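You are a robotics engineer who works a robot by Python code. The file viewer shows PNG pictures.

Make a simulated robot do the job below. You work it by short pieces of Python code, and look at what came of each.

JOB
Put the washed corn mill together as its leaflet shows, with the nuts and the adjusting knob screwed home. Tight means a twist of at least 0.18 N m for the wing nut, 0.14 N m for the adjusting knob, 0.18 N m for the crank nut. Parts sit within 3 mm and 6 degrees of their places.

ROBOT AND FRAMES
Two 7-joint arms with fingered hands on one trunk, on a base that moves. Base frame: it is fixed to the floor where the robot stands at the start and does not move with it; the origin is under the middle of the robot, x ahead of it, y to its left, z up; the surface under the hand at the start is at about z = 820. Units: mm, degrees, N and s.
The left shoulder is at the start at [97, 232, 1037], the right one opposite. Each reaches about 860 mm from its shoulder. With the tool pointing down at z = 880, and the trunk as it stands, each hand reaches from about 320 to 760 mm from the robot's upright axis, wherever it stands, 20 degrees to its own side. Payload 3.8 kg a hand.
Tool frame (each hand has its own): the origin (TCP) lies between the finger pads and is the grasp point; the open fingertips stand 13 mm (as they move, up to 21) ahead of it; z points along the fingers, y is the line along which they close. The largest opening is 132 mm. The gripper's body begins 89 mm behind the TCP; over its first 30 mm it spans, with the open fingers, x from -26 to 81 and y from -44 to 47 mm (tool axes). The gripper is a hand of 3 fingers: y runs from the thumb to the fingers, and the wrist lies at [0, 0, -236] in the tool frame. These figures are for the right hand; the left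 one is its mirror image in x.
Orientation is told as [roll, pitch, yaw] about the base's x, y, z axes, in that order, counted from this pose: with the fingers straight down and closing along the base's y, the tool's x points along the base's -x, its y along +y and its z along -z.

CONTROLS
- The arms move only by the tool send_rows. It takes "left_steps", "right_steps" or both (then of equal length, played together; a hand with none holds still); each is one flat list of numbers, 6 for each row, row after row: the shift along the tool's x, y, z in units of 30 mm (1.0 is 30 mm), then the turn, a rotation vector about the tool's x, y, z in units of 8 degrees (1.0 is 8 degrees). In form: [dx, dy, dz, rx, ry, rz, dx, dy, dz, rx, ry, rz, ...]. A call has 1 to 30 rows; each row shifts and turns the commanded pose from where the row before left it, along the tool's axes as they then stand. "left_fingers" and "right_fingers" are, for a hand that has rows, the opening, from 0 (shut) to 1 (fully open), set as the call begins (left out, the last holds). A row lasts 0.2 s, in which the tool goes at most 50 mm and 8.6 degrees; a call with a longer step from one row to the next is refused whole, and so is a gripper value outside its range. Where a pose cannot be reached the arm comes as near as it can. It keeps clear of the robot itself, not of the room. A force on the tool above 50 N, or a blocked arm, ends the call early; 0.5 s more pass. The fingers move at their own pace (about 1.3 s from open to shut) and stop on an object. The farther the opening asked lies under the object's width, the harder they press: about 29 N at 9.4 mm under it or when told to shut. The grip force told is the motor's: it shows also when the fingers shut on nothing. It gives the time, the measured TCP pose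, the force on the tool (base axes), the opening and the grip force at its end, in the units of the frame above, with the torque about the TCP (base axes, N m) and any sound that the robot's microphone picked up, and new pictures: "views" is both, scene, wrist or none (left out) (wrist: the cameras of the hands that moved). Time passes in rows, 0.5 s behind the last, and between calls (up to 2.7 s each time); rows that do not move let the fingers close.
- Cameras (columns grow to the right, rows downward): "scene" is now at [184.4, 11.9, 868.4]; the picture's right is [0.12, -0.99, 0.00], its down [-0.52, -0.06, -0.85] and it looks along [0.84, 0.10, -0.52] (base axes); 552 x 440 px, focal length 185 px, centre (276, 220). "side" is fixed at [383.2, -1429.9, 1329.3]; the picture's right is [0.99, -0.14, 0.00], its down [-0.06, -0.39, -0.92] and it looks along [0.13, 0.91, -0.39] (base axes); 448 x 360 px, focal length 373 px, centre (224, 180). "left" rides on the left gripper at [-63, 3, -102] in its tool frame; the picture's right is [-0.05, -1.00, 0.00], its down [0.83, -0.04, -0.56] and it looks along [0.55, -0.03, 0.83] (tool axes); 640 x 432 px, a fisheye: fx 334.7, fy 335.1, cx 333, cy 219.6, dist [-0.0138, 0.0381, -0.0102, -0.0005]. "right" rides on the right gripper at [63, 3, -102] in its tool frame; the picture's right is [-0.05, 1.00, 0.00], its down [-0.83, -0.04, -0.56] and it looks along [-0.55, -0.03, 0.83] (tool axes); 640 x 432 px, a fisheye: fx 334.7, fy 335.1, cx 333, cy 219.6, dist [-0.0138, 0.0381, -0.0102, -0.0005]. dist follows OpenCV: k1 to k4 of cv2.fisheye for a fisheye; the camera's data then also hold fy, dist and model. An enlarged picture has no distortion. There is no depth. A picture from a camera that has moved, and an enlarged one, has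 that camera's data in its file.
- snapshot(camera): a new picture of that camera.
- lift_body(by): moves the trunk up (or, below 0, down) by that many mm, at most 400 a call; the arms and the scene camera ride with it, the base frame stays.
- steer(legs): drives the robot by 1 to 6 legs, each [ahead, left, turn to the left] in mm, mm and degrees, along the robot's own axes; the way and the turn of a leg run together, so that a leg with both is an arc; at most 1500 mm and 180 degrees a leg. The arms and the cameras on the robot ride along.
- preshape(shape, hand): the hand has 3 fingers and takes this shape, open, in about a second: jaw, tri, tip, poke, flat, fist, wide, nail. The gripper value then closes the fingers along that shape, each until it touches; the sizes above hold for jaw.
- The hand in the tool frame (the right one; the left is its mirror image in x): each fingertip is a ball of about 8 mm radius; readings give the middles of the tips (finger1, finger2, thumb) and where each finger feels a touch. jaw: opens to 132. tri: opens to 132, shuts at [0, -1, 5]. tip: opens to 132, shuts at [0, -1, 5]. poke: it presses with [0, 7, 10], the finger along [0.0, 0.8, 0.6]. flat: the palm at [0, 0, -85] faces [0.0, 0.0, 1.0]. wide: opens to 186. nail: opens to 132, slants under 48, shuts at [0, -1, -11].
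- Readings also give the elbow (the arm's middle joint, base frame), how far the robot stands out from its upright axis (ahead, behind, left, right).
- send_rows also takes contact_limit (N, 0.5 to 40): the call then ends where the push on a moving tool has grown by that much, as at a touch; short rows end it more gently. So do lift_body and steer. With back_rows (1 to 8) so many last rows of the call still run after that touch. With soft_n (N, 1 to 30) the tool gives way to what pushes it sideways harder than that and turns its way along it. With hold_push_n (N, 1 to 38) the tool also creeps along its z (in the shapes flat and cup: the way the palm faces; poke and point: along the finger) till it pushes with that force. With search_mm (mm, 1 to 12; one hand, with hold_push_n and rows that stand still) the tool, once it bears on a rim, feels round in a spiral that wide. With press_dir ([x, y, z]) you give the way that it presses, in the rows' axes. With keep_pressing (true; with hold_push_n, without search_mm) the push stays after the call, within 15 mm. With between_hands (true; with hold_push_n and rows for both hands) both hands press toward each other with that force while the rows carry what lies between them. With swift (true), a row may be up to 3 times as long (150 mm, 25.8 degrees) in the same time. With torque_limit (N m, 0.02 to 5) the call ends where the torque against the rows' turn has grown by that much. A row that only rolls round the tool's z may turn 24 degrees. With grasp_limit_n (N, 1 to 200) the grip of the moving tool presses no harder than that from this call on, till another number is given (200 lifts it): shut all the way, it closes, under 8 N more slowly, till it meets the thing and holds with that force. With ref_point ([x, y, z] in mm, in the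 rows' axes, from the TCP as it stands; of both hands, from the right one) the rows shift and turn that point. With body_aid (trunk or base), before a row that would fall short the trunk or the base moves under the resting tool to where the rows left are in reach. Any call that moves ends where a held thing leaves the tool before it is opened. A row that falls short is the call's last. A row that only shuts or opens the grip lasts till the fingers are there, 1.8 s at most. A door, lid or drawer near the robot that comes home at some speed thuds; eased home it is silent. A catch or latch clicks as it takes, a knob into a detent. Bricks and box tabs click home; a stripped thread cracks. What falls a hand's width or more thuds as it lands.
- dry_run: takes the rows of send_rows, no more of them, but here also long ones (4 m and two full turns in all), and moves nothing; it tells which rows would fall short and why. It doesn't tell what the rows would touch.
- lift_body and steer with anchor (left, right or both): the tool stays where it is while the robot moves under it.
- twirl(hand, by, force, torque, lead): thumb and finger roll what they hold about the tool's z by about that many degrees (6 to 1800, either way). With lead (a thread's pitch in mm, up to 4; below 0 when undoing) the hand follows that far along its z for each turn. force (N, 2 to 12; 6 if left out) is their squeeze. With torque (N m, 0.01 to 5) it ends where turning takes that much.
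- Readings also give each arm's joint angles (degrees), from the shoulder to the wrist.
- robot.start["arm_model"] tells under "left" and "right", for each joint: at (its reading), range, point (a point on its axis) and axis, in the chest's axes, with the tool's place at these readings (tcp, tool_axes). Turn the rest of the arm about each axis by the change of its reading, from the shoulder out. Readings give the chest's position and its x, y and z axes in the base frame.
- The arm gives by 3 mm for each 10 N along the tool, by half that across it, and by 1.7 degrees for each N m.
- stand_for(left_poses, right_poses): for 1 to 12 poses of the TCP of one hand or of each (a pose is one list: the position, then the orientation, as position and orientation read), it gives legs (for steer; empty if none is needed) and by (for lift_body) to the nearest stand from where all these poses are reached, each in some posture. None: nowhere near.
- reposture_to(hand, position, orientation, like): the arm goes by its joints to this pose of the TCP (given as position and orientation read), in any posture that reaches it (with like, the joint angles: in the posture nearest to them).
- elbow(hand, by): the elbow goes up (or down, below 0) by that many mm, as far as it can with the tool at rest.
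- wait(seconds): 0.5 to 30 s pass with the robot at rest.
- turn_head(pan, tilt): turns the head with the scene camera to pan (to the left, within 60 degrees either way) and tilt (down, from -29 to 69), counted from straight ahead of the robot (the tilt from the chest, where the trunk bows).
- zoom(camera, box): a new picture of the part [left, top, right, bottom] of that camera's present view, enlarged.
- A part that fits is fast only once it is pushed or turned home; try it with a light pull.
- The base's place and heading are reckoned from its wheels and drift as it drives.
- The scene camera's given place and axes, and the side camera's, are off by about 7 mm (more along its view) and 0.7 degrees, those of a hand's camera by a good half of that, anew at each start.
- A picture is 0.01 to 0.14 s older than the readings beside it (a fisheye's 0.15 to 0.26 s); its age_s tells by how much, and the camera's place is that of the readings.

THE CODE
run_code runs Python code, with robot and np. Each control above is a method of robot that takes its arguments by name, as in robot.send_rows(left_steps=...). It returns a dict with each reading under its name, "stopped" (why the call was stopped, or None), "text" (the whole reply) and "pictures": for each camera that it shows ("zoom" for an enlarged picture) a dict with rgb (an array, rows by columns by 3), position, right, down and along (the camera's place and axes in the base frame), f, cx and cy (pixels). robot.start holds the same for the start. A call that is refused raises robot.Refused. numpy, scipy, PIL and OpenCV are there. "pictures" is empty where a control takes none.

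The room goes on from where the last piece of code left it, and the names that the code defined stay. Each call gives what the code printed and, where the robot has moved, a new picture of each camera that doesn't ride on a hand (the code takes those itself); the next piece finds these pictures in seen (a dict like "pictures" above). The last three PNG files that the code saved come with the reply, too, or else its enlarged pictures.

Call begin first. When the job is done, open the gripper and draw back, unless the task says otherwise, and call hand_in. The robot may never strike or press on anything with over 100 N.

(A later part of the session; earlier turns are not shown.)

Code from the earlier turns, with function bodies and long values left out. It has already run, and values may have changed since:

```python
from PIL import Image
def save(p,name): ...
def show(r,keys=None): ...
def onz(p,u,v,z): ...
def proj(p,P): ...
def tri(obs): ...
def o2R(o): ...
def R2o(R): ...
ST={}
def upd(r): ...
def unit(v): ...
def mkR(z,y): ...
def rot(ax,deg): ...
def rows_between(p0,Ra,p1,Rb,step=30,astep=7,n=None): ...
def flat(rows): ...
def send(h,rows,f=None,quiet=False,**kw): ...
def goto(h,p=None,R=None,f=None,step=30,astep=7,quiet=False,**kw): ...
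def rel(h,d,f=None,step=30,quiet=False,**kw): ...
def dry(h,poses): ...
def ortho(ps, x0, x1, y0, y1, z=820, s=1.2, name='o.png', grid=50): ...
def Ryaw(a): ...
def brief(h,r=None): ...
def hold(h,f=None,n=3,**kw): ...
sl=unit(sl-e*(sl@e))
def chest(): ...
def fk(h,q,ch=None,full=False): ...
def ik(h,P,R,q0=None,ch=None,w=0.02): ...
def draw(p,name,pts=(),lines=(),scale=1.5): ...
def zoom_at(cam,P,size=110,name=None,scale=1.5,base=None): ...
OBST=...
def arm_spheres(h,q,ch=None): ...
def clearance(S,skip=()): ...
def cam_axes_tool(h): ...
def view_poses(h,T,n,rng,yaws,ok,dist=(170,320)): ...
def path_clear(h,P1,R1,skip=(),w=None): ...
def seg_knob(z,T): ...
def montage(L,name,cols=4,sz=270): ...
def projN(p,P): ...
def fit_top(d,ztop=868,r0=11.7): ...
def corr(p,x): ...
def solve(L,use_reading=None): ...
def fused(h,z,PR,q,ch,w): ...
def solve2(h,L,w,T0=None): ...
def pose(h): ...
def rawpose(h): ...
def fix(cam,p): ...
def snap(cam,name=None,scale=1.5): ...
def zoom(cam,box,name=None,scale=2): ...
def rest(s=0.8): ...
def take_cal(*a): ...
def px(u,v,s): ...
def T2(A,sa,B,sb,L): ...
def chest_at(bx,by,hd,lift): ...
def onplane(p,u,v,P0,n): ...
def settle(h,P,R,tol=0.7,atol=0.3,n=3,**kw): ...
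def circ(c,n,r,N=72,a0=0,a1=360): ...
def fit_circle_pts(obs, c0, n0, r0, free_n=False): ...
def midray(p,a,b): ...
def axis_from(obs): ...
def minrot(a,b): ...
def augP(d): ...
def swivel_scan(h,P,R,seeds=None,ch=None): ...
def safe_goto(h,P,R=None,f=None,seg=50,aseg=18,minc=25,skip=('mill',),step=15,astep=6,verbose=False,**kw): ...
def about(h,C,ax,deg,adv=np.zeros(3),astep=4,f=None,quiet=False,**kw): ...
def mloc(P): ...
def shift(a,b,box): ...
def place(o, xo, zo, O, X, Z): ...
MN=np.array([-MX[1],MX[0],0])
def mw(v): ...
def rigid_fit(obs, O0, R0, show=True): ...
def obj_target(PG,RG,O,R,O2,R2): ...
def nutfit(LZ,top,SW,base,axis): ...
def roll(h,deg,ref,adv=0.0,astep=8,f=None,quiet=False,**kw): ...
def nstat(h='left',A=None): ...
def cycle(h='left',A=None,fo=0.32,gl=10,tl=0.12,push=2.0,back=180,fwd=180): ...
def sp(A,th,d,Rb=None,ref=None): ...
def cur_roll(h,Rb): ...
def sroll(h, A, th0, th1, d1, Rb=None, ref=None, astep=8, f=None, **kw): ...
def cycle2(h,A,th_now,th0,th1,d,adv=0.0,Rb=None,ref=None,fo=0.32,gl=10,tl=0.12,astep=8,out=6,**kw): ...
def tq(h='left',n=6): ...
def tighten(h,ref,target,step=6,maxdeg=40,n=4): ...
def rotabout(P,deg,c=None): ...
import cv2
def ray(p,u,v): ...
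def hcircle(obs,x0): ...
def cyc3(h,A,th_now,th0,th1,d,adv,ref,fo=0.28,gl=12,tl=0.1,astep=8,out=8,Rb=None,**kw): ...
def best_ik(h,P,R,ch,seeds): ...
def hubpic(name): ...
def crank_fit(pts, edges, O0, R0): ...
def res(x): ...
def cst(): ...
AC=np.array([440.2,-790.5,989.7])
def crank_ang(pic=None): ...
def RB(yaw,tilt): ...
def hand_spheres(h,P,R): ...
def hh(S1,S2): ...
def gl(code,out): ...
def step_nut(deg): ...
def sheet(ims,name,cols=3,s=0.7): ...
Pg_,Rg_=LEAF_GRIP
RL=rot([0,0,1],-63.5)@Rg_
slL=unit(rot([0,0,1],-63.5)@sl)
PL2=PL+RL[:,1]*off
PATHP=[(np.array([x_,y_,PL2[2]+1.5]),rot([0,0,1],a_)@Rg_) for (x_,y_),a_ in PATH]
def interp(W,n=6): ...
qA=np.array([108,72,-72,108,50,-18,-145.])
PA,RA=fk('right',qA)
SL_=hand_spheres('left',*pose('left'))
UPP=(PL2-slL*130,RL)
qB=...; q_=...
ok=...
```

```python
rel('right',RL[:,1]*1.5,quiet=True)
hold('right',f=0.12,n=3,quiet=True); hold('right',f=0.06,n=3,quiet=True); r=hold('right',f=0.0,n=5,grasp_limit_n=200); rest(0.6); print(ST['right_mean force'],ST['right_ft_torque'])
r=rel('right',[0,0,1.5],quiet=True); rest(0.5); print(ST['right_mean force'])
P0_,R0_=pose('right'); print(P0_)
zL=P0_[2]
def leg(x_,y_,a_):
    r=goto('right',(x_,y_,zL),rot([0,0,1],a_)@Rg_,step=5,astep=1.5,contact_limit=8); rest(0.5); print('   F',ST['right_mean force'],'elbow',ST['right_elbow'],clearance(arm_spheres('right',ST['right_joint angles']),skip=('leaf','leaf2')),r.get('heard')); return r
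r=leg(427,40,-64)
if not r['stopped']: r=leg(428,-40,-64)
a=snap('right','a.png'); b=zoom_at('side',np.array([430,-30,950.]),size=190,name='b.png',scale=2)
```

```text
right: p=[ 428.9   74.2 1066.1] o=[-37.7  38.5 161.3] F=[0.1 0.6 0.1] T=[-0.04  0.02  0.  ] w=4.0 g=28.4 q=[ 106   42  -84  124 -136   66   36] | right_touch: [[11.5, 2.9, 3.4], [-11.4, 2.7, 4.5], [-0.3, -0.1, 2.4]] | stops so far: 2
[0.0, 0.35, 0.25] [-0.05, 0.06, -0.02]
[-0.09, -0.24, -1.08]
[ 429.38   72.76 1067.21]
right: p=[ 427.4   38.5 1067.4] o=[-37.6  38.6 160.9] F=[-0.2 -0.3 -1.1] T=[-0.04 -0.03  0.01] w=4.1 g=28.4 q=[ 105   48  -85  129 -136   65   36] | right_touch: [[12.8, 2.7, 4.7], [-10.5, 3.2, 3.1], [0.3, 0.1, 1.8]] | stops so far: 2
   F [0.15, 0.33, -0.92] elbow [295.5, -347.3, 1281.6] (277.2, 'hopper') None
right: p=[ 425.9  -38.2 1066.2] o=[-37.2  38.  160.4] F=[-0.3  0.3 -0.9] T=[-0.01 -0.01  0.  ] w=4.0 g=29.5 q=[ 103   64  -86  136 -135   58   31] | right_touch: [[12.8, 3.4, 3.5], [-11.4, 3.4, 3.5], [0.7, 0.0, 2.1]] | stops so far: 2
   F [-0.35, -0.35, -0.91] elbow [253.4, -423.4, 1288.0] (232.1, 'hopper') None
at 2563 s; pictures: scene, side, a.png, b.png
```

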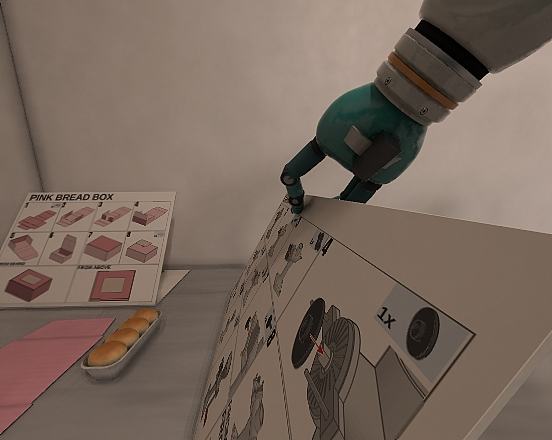

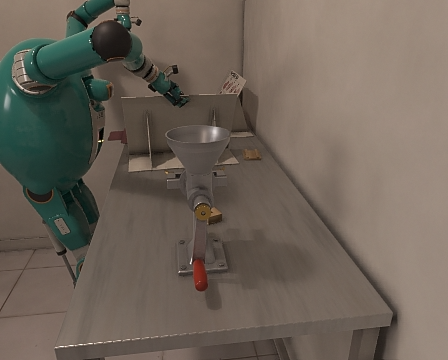

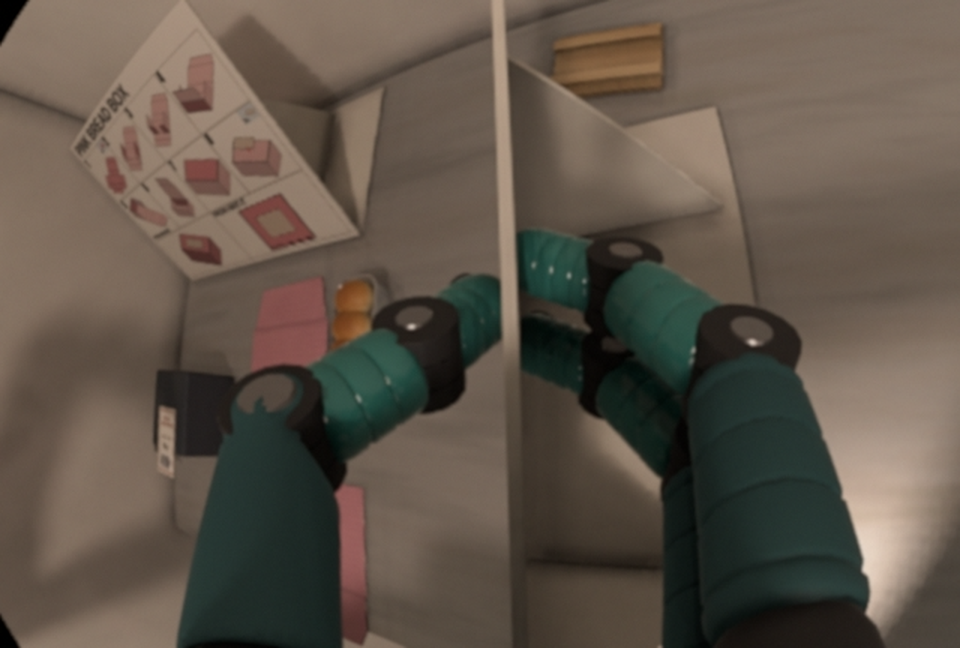

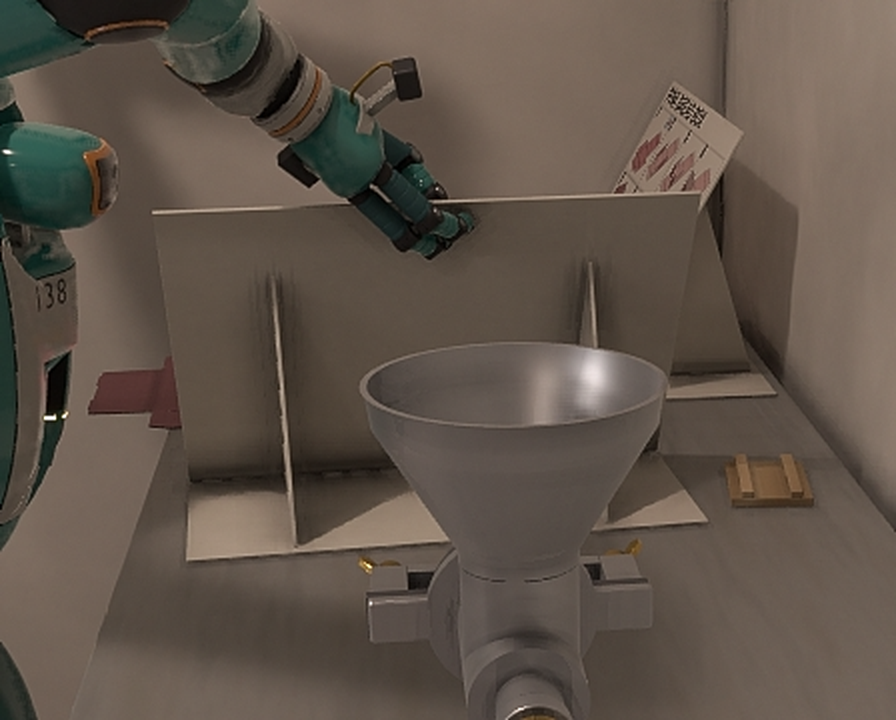

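```python
for x_,y_,a_ in [(433,-130,-63),(450,-170,-48),(470,-200,-30)]:
    r=leg(x_,y_,a_)
    if r['stopped']: break
a=snap('right','a.png'); b=zoom_at('side',np.array([430,-200,950.]),size=190,name='b.png',scale=2)
```

```text
right: p=[ 432.4 -130.  1068.2] o=[-37.5  38.3 162. ] F=[ 0.3  0.4 -0.8] T=[-0.03  0.02 -0.04] w=4.0 g=29.1 q=[  99   83  -88  138 -131   43   16] | right_touch: [[11.9, 3.0, 4.0], [-11.0, 3.5, 2.7], [-0.6, 0.1, 2.1]] | stops so far: 2
   F [-0.15, 0.11, -1.44] elbow [172.1, -499.6, 1288.5] (233.1, 'hopper') None
right: p=[ 448.1 -169.  1066.2] o=[-37.5  38.3 176.6] F=[ 0.2  0.3 -0.5] T=[ 0.01  0.   -0.04] w=3.7 g=28.9 q=[ 106   92 -101  128  -93   22  -37] | right_touch: [[11.6, 2.7, 3.6], [-10.2, 2.4, 3.6], [-0.8, -1.4, 2.2]] | stops so far: 2
   F [0.32, 0.61, 0.25] elbow [133.2, -522.5, 1300.2] (250.3, 'hopper') None
right: p=[ 470.7 -198.1 1066.3] o=[ -37.5   38.5 -165. ] F=[ 0.1 -0.3 -0.3] T=[-0.03  0.02  0.  ] w=3.4 g=29.5 q=[  89   89  -84  108  -41   37 -103] | right_touch: [[12.1, 3.2, 3.2], [-11.2, 1.8, 2.4], [-0.7, -1.3, 2.8]] | stops so far: 2
   F [0.13, 0.09, -0.59] elbow [144.7, -523.4, 1266.4] (199.1, 'hopper') None
at 2574 s; pictures: scene, side, a.png, b.png
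```

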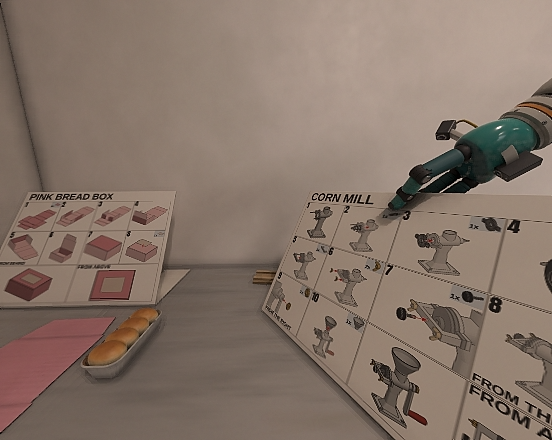

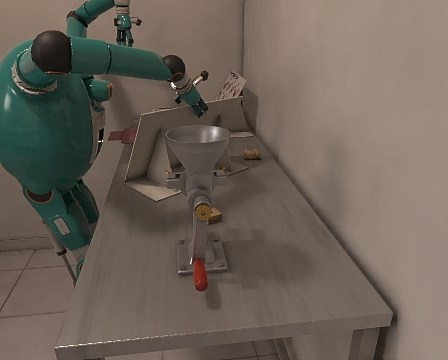

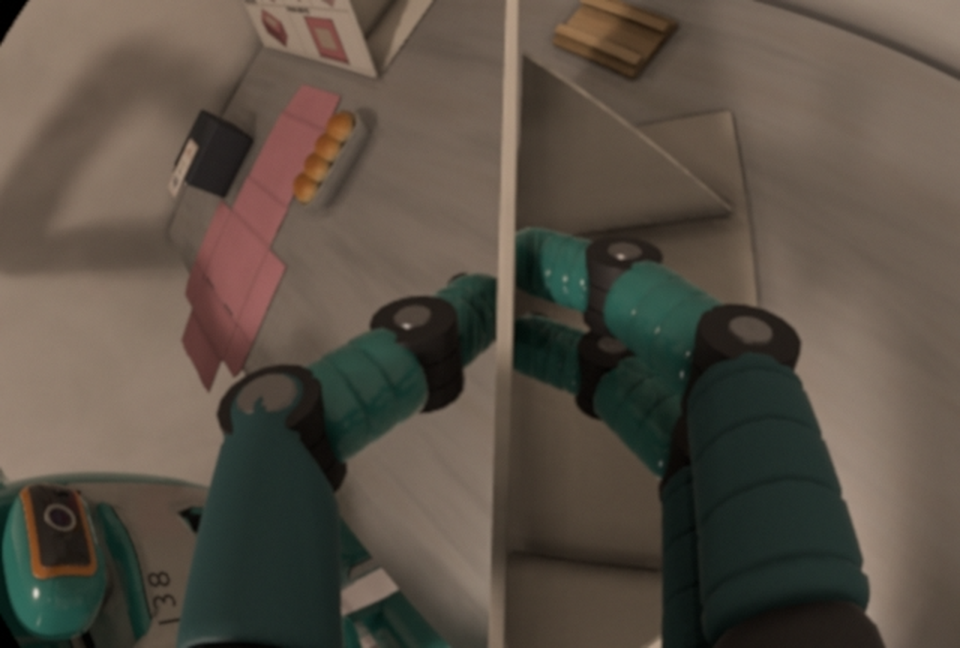

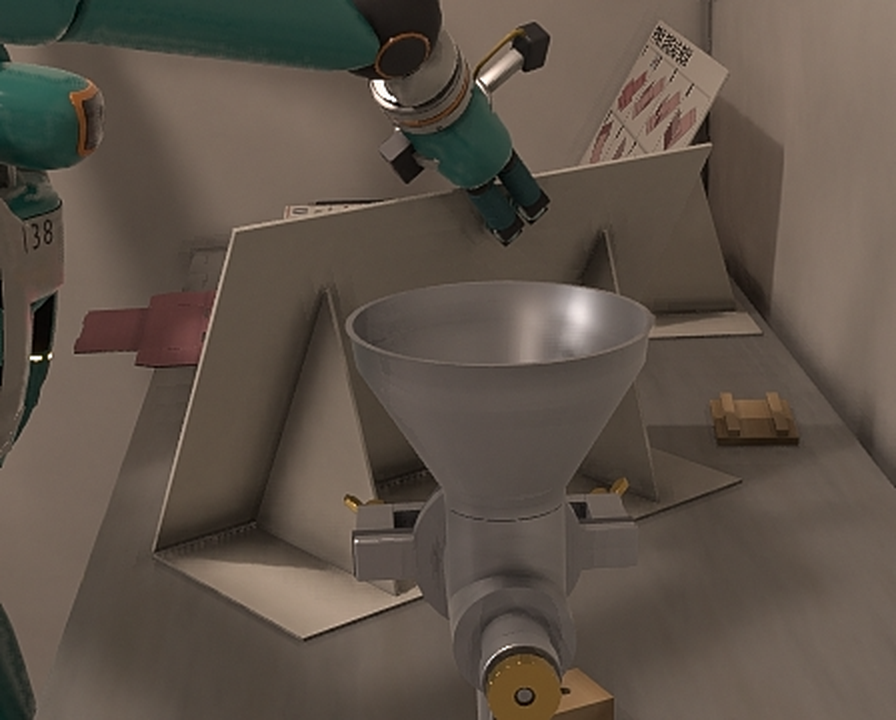

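```python
for x_,y_,a_ in [(485,-220,-10),(487,-230,4)]:
    r=leg(x_,y_,a_)
    if r['stopped']: break
def cmp_side(name='a.png'):
    s0=np.asarray(robot.start['pictures']['side']['rgb']).astype('uint8'); s1=np.asarray(snap('side')['rgb']).astype('uint8')
    f=lambda im:cv2.resize(im[60:250,100:290],None,fx=3.4,fy=3.4,interpolation=cv2.INTER_CUBIC)
    Image.fromarray(np.hstack([f(s0),f(s1)])).save(name)
cmp_side(); b=snap('right','b.png')
```

```text
right: p=[ 484.7 -219.4 1067.3] o=[ -37.6   38.3 -145.6] F=[ 0.1  0.3 -1.9] T=[-0.01 -0.01 -0.06] w=3.7 g=29.1 q=[  86   79  -78   85  -30   64 -129] | right_touch: [[11.7, 2.9, 4.1], [-11.7, 1.5, 3.1], [-0.5, 0.2, 1.8]] | stops so far: 2
   F [-0.36, -0.27, -2.08] elbow [191.2, -501.9, 1246.1] (170.5, 'hopper') None
right: p=[ 486.8 -230.6 1068.4] o=[ -37.4   38.4 -131.1] F=[ 0.4  0.7 -2.2] T=[-0.01  0.02 -0.02] w=3.8 g=28.9 q=[  86   70  -77   69  -30   82 -141] | right_touch: [[12.2, 2.3, 3.7], [-10.1, 1.8, 2.7], [-0.1, -1.5, 1.9]] | stops so far: 2
   F [0.03, -0.17, -1.73] elbow [225.7, -473.6, 1232.1] (170.1, 'hopper') None
at 2581 s; pictures: scene, side, a.png, b.png
```

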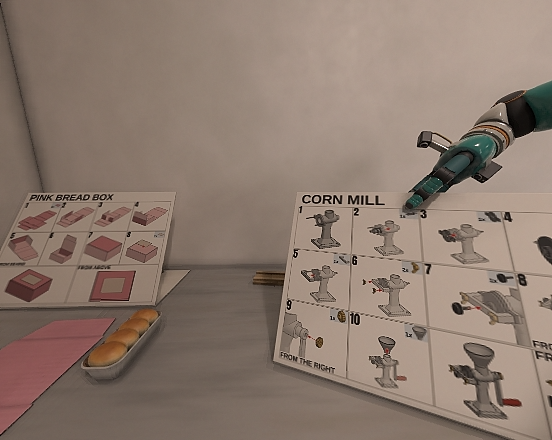

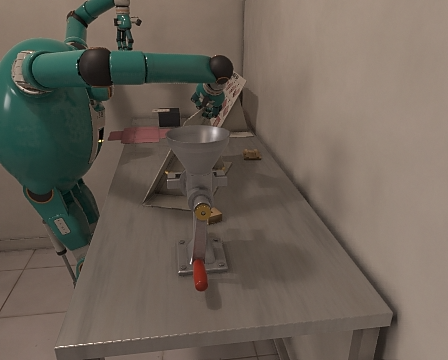

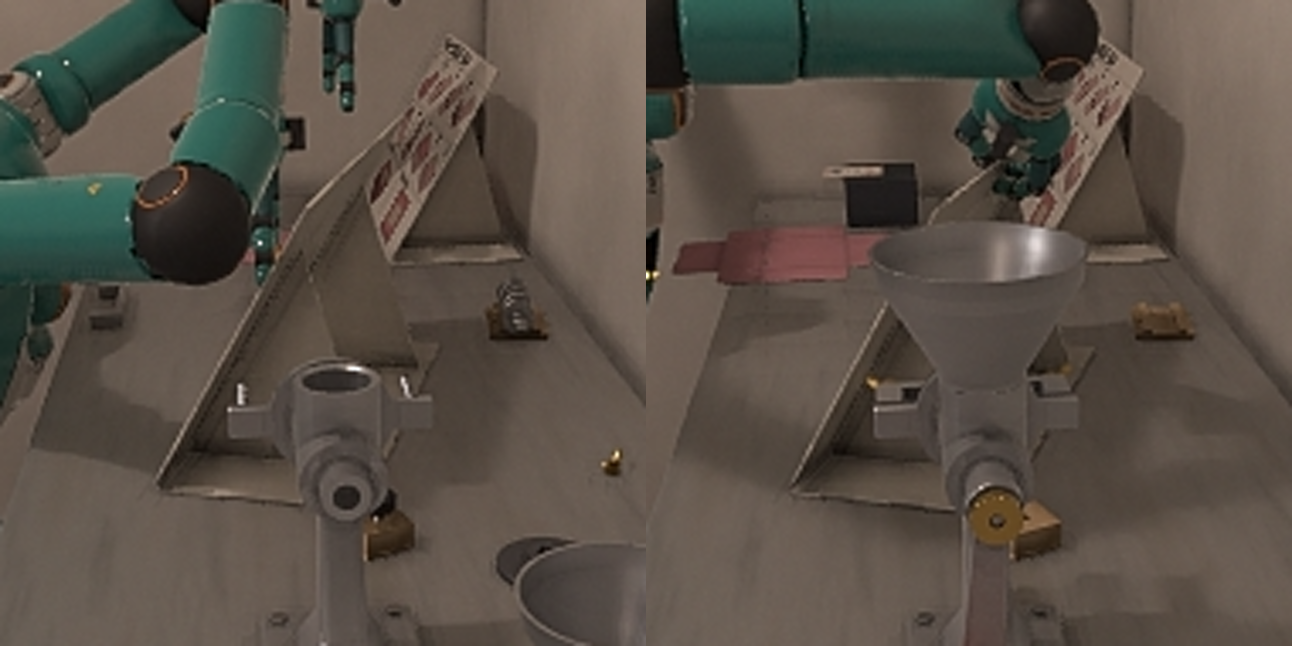

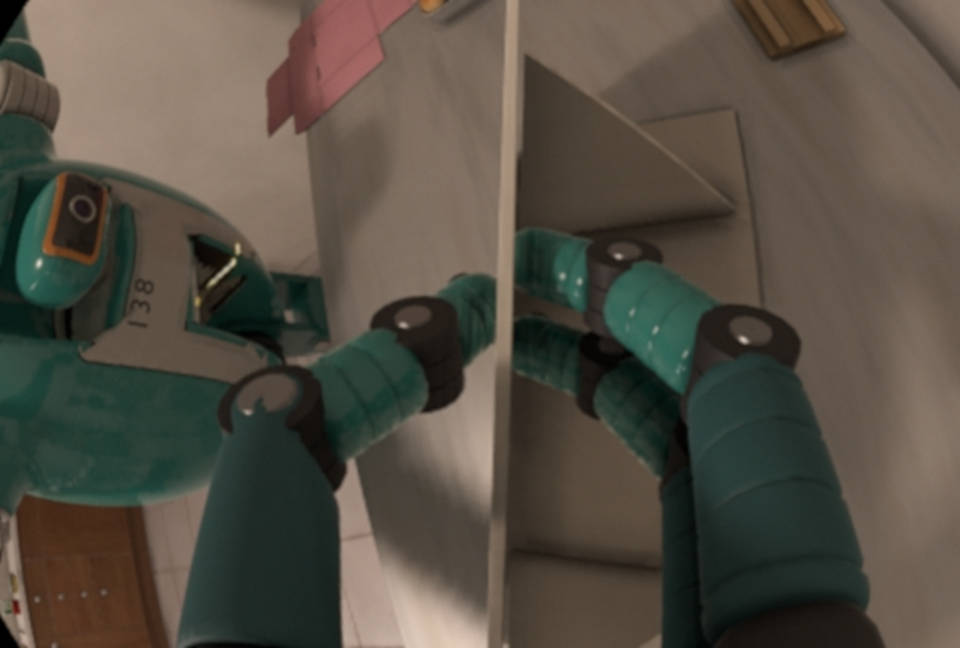

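```python
r=leg(487,-223,7.3)
r=rel('right',[0,0,-2.0],step=1,contact_limit=3,quiet=True); rest(0.6); print(ST['right_mean force'])
for f_ in (0.06,0.12,0.3): hold('right',f=f_,n=3,quiet=True)
rest(0.5); a=snap('right','a.png')
slF=unit(rot([0,0,1],2)@sl); P_,R_=pose('right')
r=dry('right',[(P_-slF*70,R_)])
r=goto('right',P_-slF*70,R_,step=5,contact_limit=2); rest(0.6)
cmp_side('b.png')
```

```text
right: p=[ 486.7 -224.  1067.7] o=[ -37.8   38.5 -128.2] F=[ 0.3 -0.3 -1. ] T=[-0.04 -0.04 -0.03] w=3.8 g=28.9 q=[  86   68  -76   66  -30   85 -142] | right_touch: [[12.6, 2.2, 3.9], [-11.2, 2.3, 2.6], [-0.2, -0.9, 1.3]] | stops so far: 2
   F [0.3, 0.16, -1.78] elbow [238.2, -462.5, 1222.4] (173.2, 'hopper') None
[0.32, -0.31, 0.49]
every row is in reach
right fingertips at the last pose, as now bent (base frame): [[548.0, -229.0, 1117.0], [536.0, -244.0, 1102.0], [493.0, -226.0, 1138.0]]
right: p=[ 518.2 -232.2 1125.7] o=[ -37.6   38.4 -128.2] F=[0.  0.8 0.3] T=[ 0.   -0.02  0.  ] w=39.5 g=0.0 q=[  94   61  -77   49  -30   97 -142] | stops so far: 2
at 2591 s; pictures: scene, side, a.png, b.png
```

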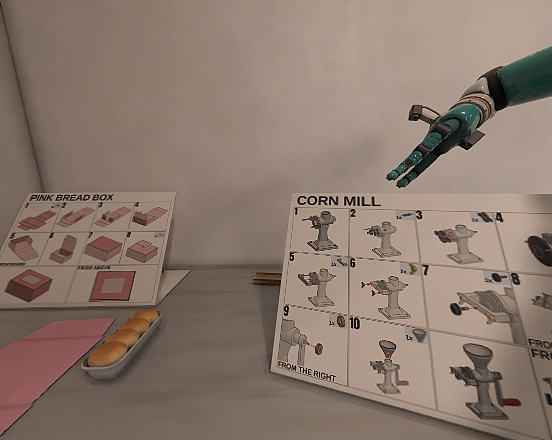

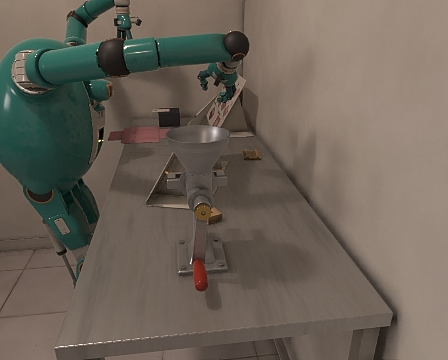

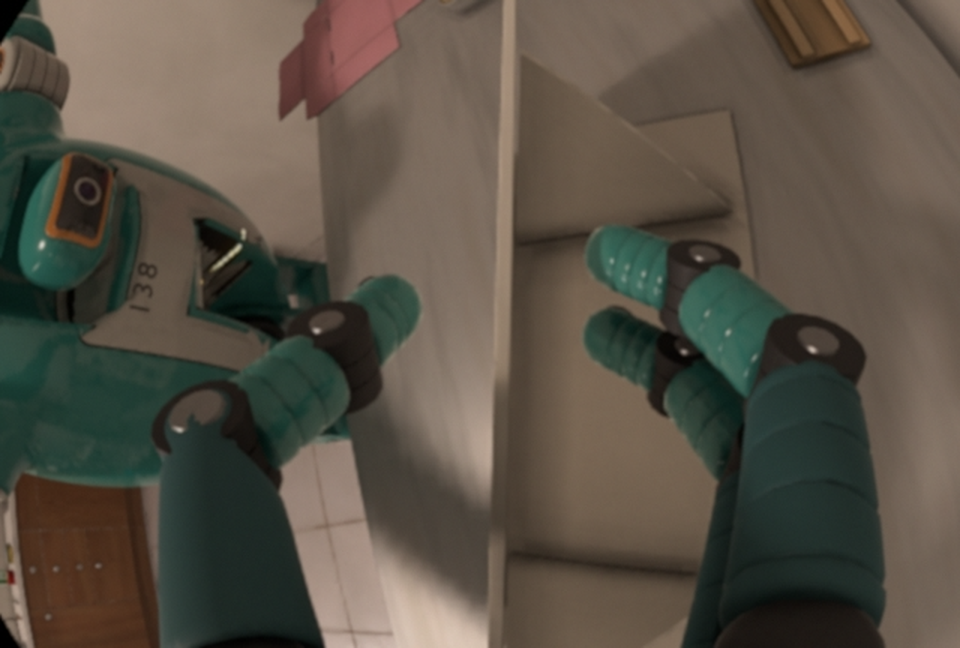

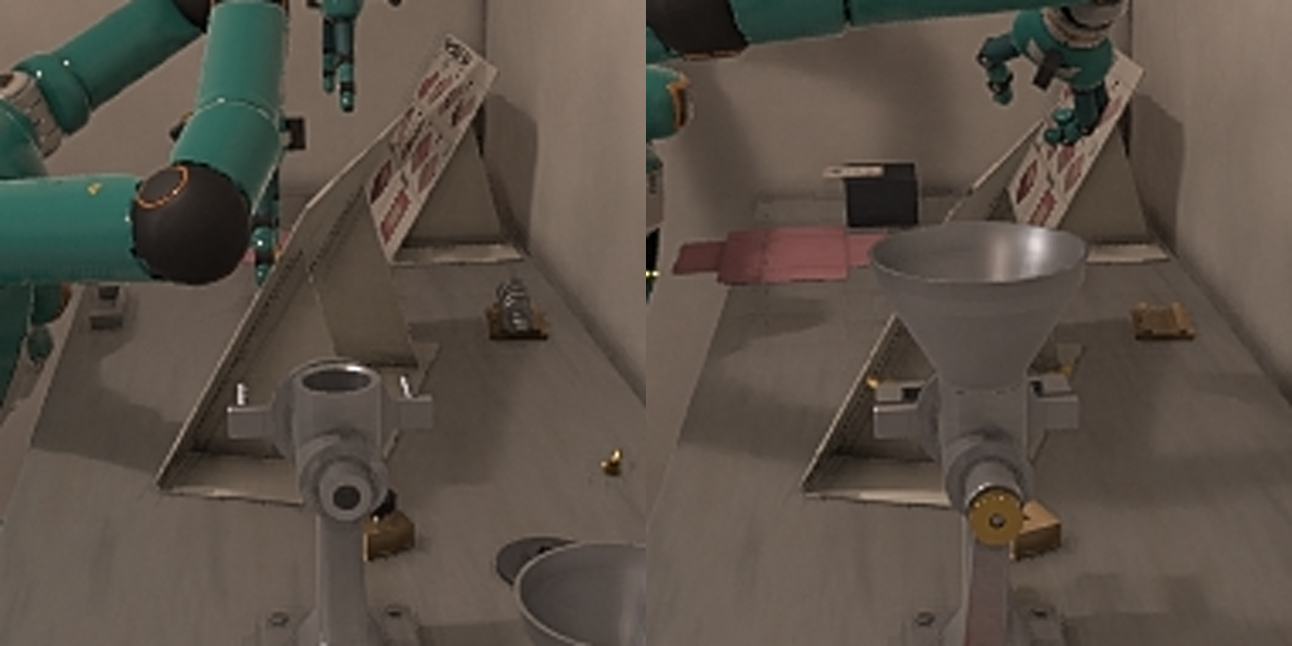

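```python
OBST.pop('leaf',None); OBST.pop('leaf2',None); OBST['leaf']=([285,-455,820],[600,5,1088])
P_,R_=pose('right')
WB=[((490,-250,1180),R_),((300,-330,1200),rot([0,0,1],0)@R_)]
r=dry('right',WB); ok=True
for P_,R_ in WB:
    if ok: ok=safe_goto('right',P_,R_,minc=30,verbose=True)
hold('right',f=1.0,n=4,quiet=True); hold('left',f=1.0,n=4,quiet=True)
r=upd(robot.turn_head(pan=-45,tilt=20))
a=zoom_at('scene',np.array([385,-300,880.]),size=200,name='a.png',scale=2)
b=zoom_at('scene',np.array([500,-170,890.]),size=130,name='b.png',scale=2)
c=snap('scene','c.png',scale=2)
```

```text
every row is in reach
right fingertips at the last pose, as now bent (base frame): [[329.0, -325.0, 1191.0], [318.0, -340.0, 1176.0], [275.0, -322.0, 1212.0]]
[  95.   65.  -76.   53.  -30.   98. -139.] [248.9, -443.4, 1261.4] (117.0, 'leaf') 1.0
[  97.   68.  -75.   55.  -29.   99. -137.] [237.4, -447.0, 1270.0] (131.2, 'leaf') 1.1
right: p=[ 489.9 -250.8 1179.8] o=[ -37.6   38.4 -128.3] F=[ 0.7 -0.5  0.2] T=[-0.02 -0.01  0.05] w=39.5 g=0.0 q=[  97   68  -75   55  -29   99 -137] | stops so far: 2
   elbow [237.4, -447.0, 1270.0] (131.2, 'leaf')
[  96.   77.  -76.   67.  -26.   96. -136.] [201.3, -482.4, 1276.2] (152.8, 'leaf') 0.8
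[  95.   85.  -74.   77.  -25.   94. -134.] [164.7, -508.7, 1280.9] (169.0, 'leaf') 0.4
[  93.   92.  -73.   85.  -24.   94. -134.] [128.0, -527.3, 1285.1] (184.9, 'leaf') 0.6
[  91.   99.  -72.   91.  -22.   94. -135.] [90.0, -539.7, 1289.0] (197.0, 'leaf') 1.0
[  90.  106.  -71.   96.  -20.   95. -136.] [48.8, -545.0, 1294.9] (212.8, 'leaf') 1.0
right: p=[ 300.2 -328.3 1199.4] o=[ -37.5   38.4 -128.3] F=[-0.3  0.5  0.2] T=[-0.01  0.    0.03] w=39.6 g=0.1 q=[  90  106  -71   96  -20   95 -136] | stops so far: 2
   elbow [48.8, -545.0, 1294.9] (212.8, 'leaf')
at 2604 s; pictures: scene, side, a.png, b.png, c.png
```

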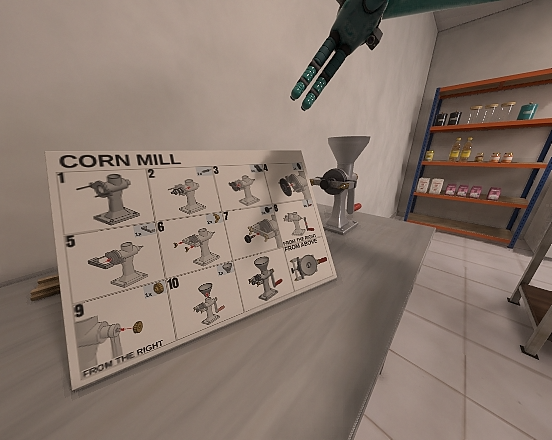

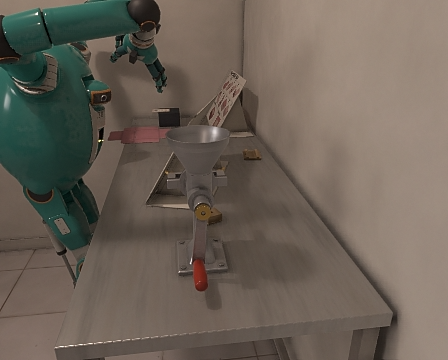

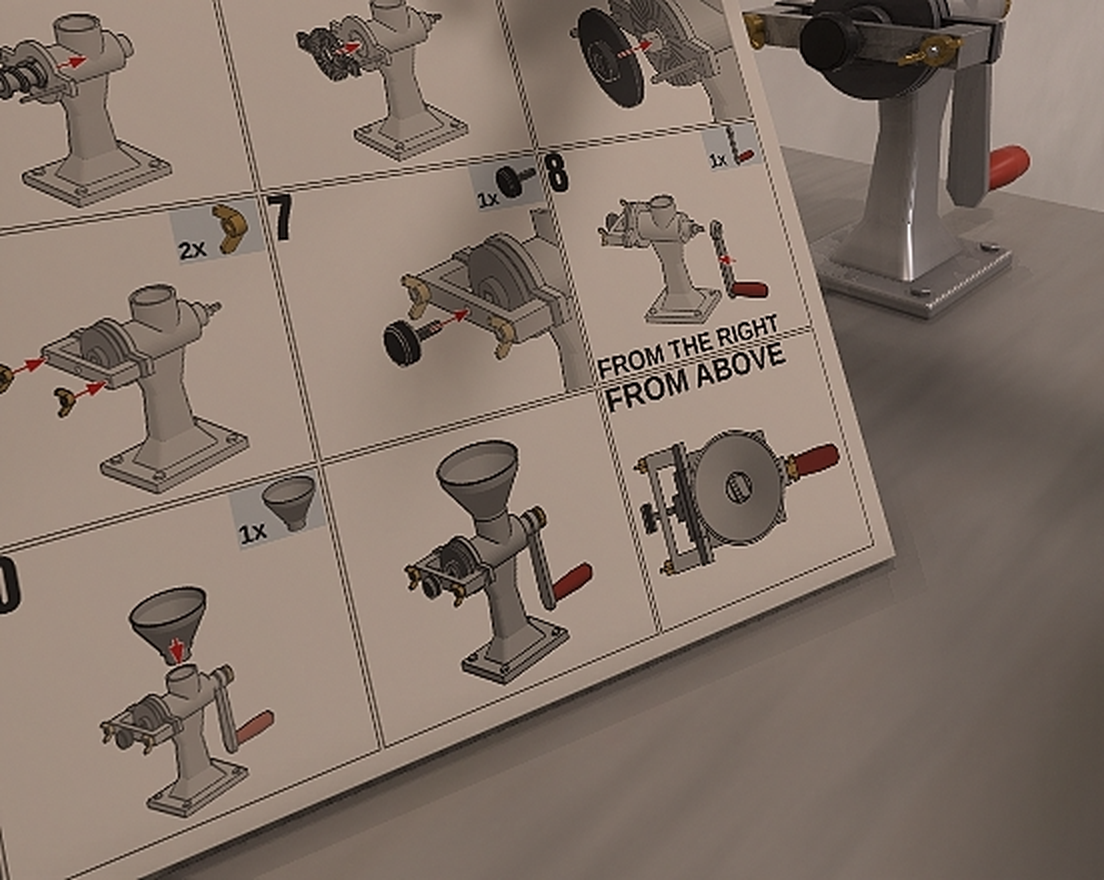

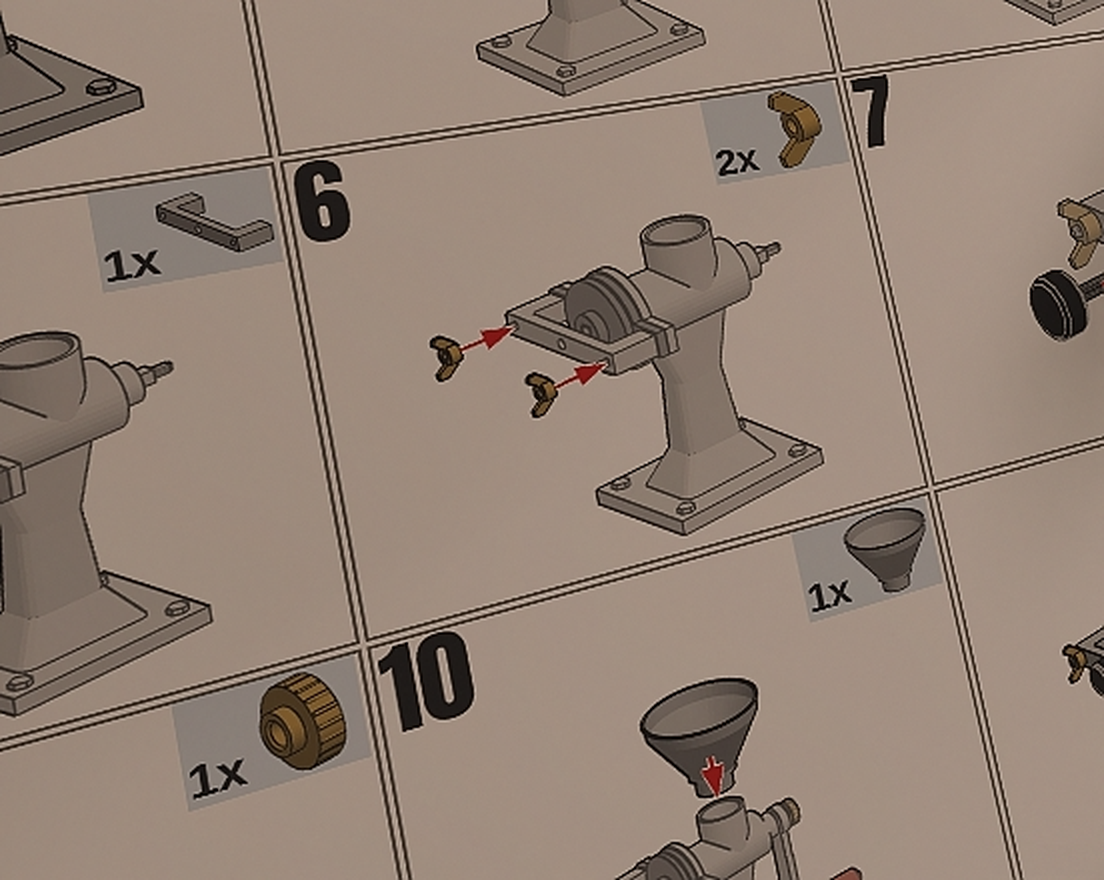

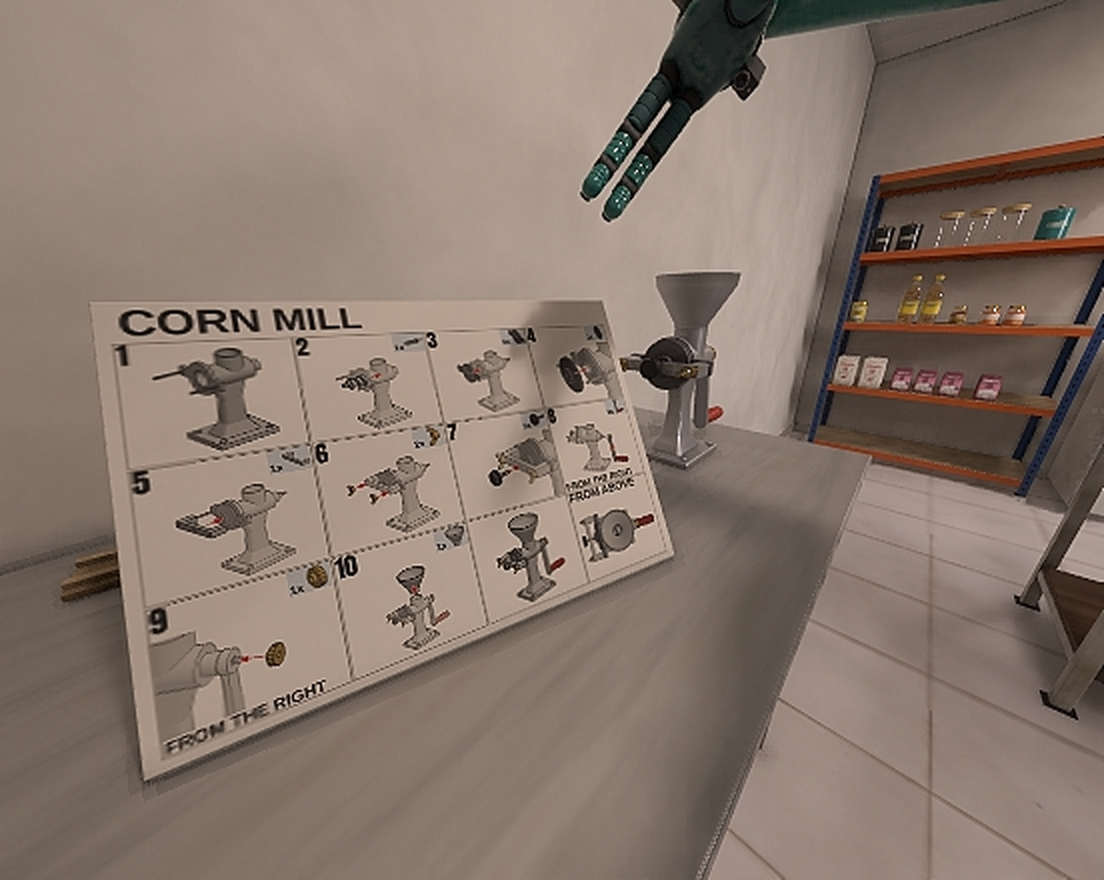

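```python
a=zoom_at('side',np.array([440,-790,915.]),size=130,name='a.png',scale=2)
lines=[[AC+np.array([0,15,0]),AC+np.array([0,15,-140])]]+[circ(AC+125*np.array([-np.sin(np.radians(t_)),0,-np.cos(np.radians(t_))])+MN*-62,MN,9) for t_ in (0,7.5)]+[circ(AC,MN,15)]
draw(a,'a.png',lines=lines,scale=2)
```

```text
at 2604 s; pictures: a.png
```

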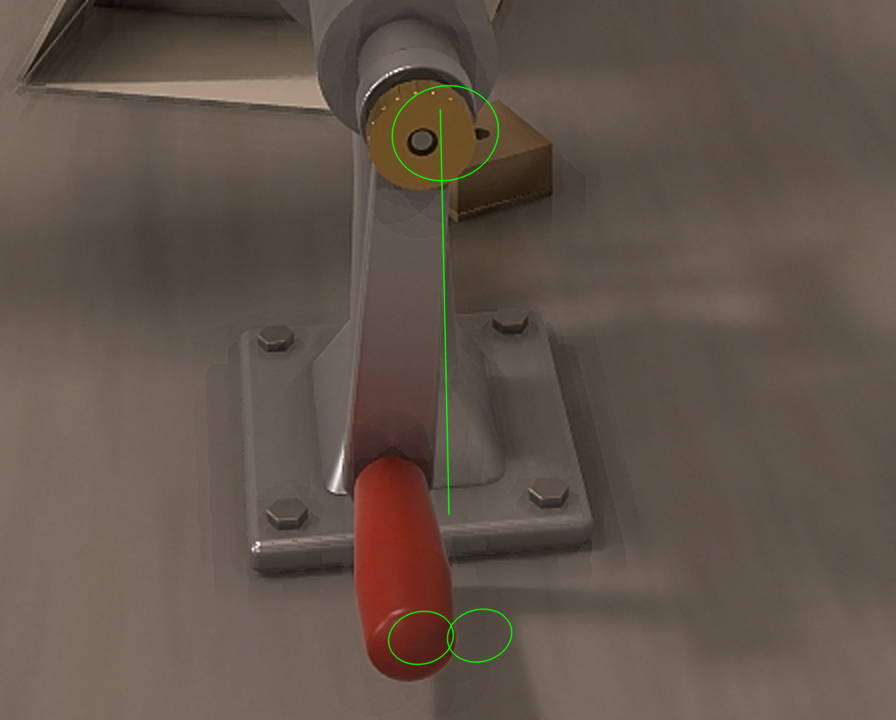

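```python
hold('right',f=0.04,n=5,quiet=True); hold('left',f=0.3,n=4,quiet=True)
RN=rot([1,0,0],20)@Ryaw(-90); print(RN.round(2))
RT=rot([1,0,0],25)@Ryaw(-130)
r=dry('right',[((215,-400,1200),RT)])
ok=safe_goto('right',(215,-400,1200),RT,minc=30,verbose=True)
print(ST['stands out'],ST['robot x, y, heading'])
```

```text
[[-0.    1.    0.  ]
 [ 0.94  0.    0.34]
 [ 0.34  0.   -0.94]]
every row is in reach
right fingertips at the last pose, as now bent (base frame): [[230.0, -396.0, 1196.0], [215.0, -413.0, 1188.0], [206.0, -392.0, 1199.0]]
[  91.  114.  -68.  102.  -26.   96. -130.] [9.1, -544.7, 1304.2] (240.7, 'leaf') 1.2
[  97.  120.  -70.  107.  -32.   99. -125.] [-29.4, -544.9, 1303.2] (268.1, 'leaf') 2.3
[  97.  126.  -66.  111.  -38.  102. -120.] [-63.5, -539.1, 1302.4] (293.4, 'leaf') 2.3
right: p=[ 212.9 -401.1 1200.7] o=[ -16.5   19.2 -132.6] F=[-0.1  0.3 -0.8] T=[0.03 0.01 0.03] w=4.6 g=0.1 q=[  97  126  -66  111  -38  102 -120] | stops so far: 2
   elbow [-63.5, -539.1, 1302.4] (293.4, 'leaf')
[303.0, 280.0, 607.0, 605.0] [-23.2, -3.8, 0.4]
at 2613 s; pictures: scene, side
```

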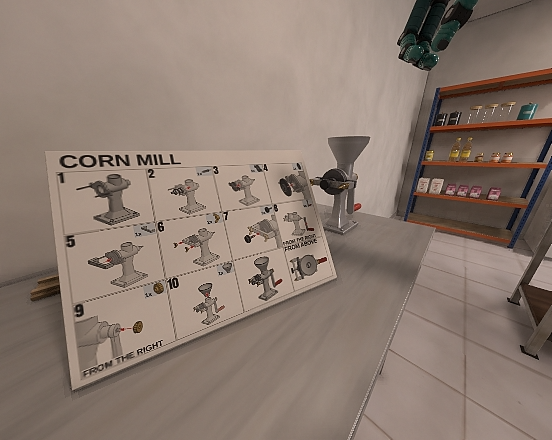

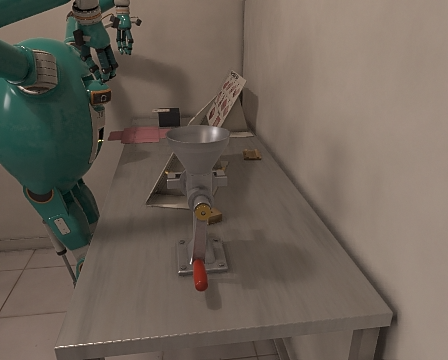

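```python
bx,by,bh=ST['robot x, y, heading']
d_=rot([0,0,1],-bh)@np.array([-28-bx,-520-by,0])
r=upd(robot.steer(legs=[[float(d_[0]),float(d_[1]),float(-bh)]])); print(r['stopped'],ST['robot x, y, heading'],ST['left_position'],ST['right_position'])
r=upd(robot.turn_head(pan=-35,tilt=25))
for yaw in (-180,-150,-45,0):
    RN=rot([1,0,0],22)@Ryaw(yaw); print('--',yaw)
    W_=[((290,-900,1100),rot([1,0,0],22)@Ryaw((yaw-130)/2)),((350,-850,930),RN),((370,-835,868),RN),((410,-835,868),RN)]
    r=dry('right',W_); q_=ST['right_joint angles']
    for P_,R_ in interp([pose('right')]+[(np.array(p_,float),R_) for p_,R_ in W_],2)[1:]:
        q_,e_=ik('right',P_,R_,q_)
    print(q_.round(),round(e_,1),fk('right',q_,None,True)[2][3].round(),clearance(arm_spheres('right',q_)),clearance(hand_spheres('right',P_,R_)[3:]))
```

```text
None [-28.8, -534.6, -0.1] [184.7, -160.0, 1209.8] [208.2, -930.2, 1200.7]
-- -180
every row is in reach
right fingertips at the last pose, as now bent (base frame): [[422.0, -843.0, 859.0], [398.0, -843.0, 859.0], [410.0, -823.0, 868.0]]
[ 67.  80. -75.  97. -69.  60. -67.] 0.0 [  158. -1050.  1189.] (112.8, 'crank') (-35.5, 'crank')
-- -150
every row is in reach
right fingertips at the last pose, as now bent (base frame): [[426.0, -836.0, 862.0], [405.0, -847.0, 857.0], [404.0, -825.0, 868.0]]
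[ 66.  80. -74.  97. -70.  60. -96.] 0.0 [  158. -1050.  1187.] (112.7, 'crank') (-35.5, 'crank')
-- -45
right hand would fall short: row 2, 3, 4 (row 2: joint 7 at its end (1 is at the shoulder); short by 66.0 mm and 15.0 degrees; another posture of the arm reaches the last pose; with body_aid the robot looks for a place from which the rows are in reach)
right fingertips at the last pose, as now bent (base frame): [[409.0, -818.0, 869.0], [426.0, -834.0, 863.0], [402.0, -841.0, 861.0]]
[  71.   82.  -80.  111.  -90.   54. -172.] 45.6 [  155. -1052.  1204.] (118.7, 'hopper') (-35.5, 'crank')
-- 0
right hand would fall short: row 2, 3, 4, 5, 6 (row 2: joint 7 at its end (1 is at the shoulder); short by 21.0 mm and 10.0 degrees; another posture of the arm reaches the last pose; with body_aid the robot looks for a place from which the rows are in reach)
right fingertips at the last pose, as now bent (base frame): [[398.0, -823.0, 868.0], [422.0, -823.0, 868.0], [410.0, -844.0, 860.0]]
[ 113.   74. -147.  117. -131.    8. -172.] 68.6 [  194. -1001.  1306.] (130.9, 'hopper') (-35.5, 'crank')
at 2619 s; pictures: scene, side
```

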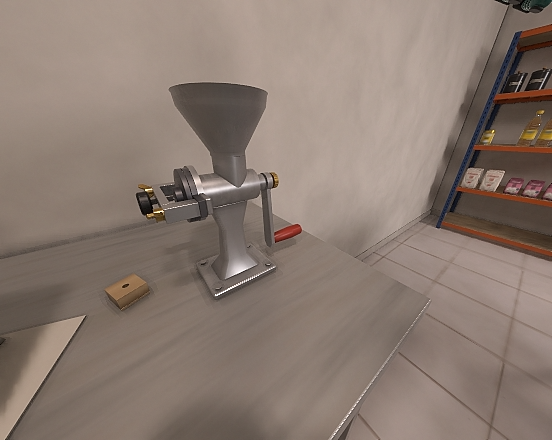

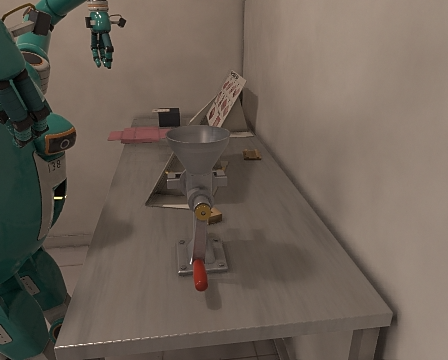

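```python
RN=rot([0,1,0],-25)@rot([1,0,0],22)@Ryaw(-180); print(RN.round(2))
W_=[((280,-905,1100),rot([0,1,0],-10)@rot([1,0,0],22)@Ryaw(-155)),((335,-860,940),RN),((360,-835,875),RN)]
r=dry('right',W_+[((410,-835,866),RN)]); ok='every row' in r['text']
for P_,R_ in W_:
    if ok: ok=safe_goto('right',P_,R_,minc=30,step=12)
rest(0.8)
a=snap('right','a.png'); b=zoom_at('scene',np.array([430,-810,920.]),size=130,name='b.png',scale=1.5); c=zoom_at('side',np.array([420,-790,915.]),size=130,name='c.png',scale=1.5)
print(ST['right_fingertips'])
```

```text
[[ 0.91  0.16  0.39]
 [ 0.   -0.93  0.37]
 [ 0.42 -0.34 -0.84]]
every row is in reach
right fingertips at the last pose, as now bent (base frame): [[424.0, -843.0, 863.0], [403.0, -843.0, 853.0], [410.0, -823.0, 866.0]]
right: p=[ 279.4 -904.6 1100.8] o=[ -16.1   17.9 -155.5] F=[0.  0.6 0.2] T=[ 0.01  0.01 -0.04] w=4.6 g=0.0 q=[  87  122  -72  121  -49   74 -100] | stops so far: 2
   elbow [-45.9, -1070.2, 1309.2] (328.4, 'hopper')
right: p=[ 337.  -858.1  940.3] o=[ -21.8   25.4 -180. ] F=[-0.2  0.1  0.1] T=[ 0.    0.01 -0.05] w=4.6 g=0.0 q=[ 68 111 -84 131 -83  28 -64] | stops so far: 2
   elbow [17.7, -1078.5, 1282.8] (245.3, 'hopper')
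right: p=[ 359.7 -835.3  875.1] o=[-22.1  24.9 180. ] F=[0.1 0.7 0.4] T=[0.02 0.01 0.  ] w=4.6 g=0.0 q=[  68   99  -91  127 -102   23  -47] | stops so far: 2
   elbow [75.5, -1078.2, 1242.4] (205.9, 'crank')
[[11.7, 10.9, 5.2], [-11.9, 10.1, 4.6], [-0.4, -10.8, 3.4]]
at 2631 s; pictures: scene, side, a.png, b.png, c.png
```

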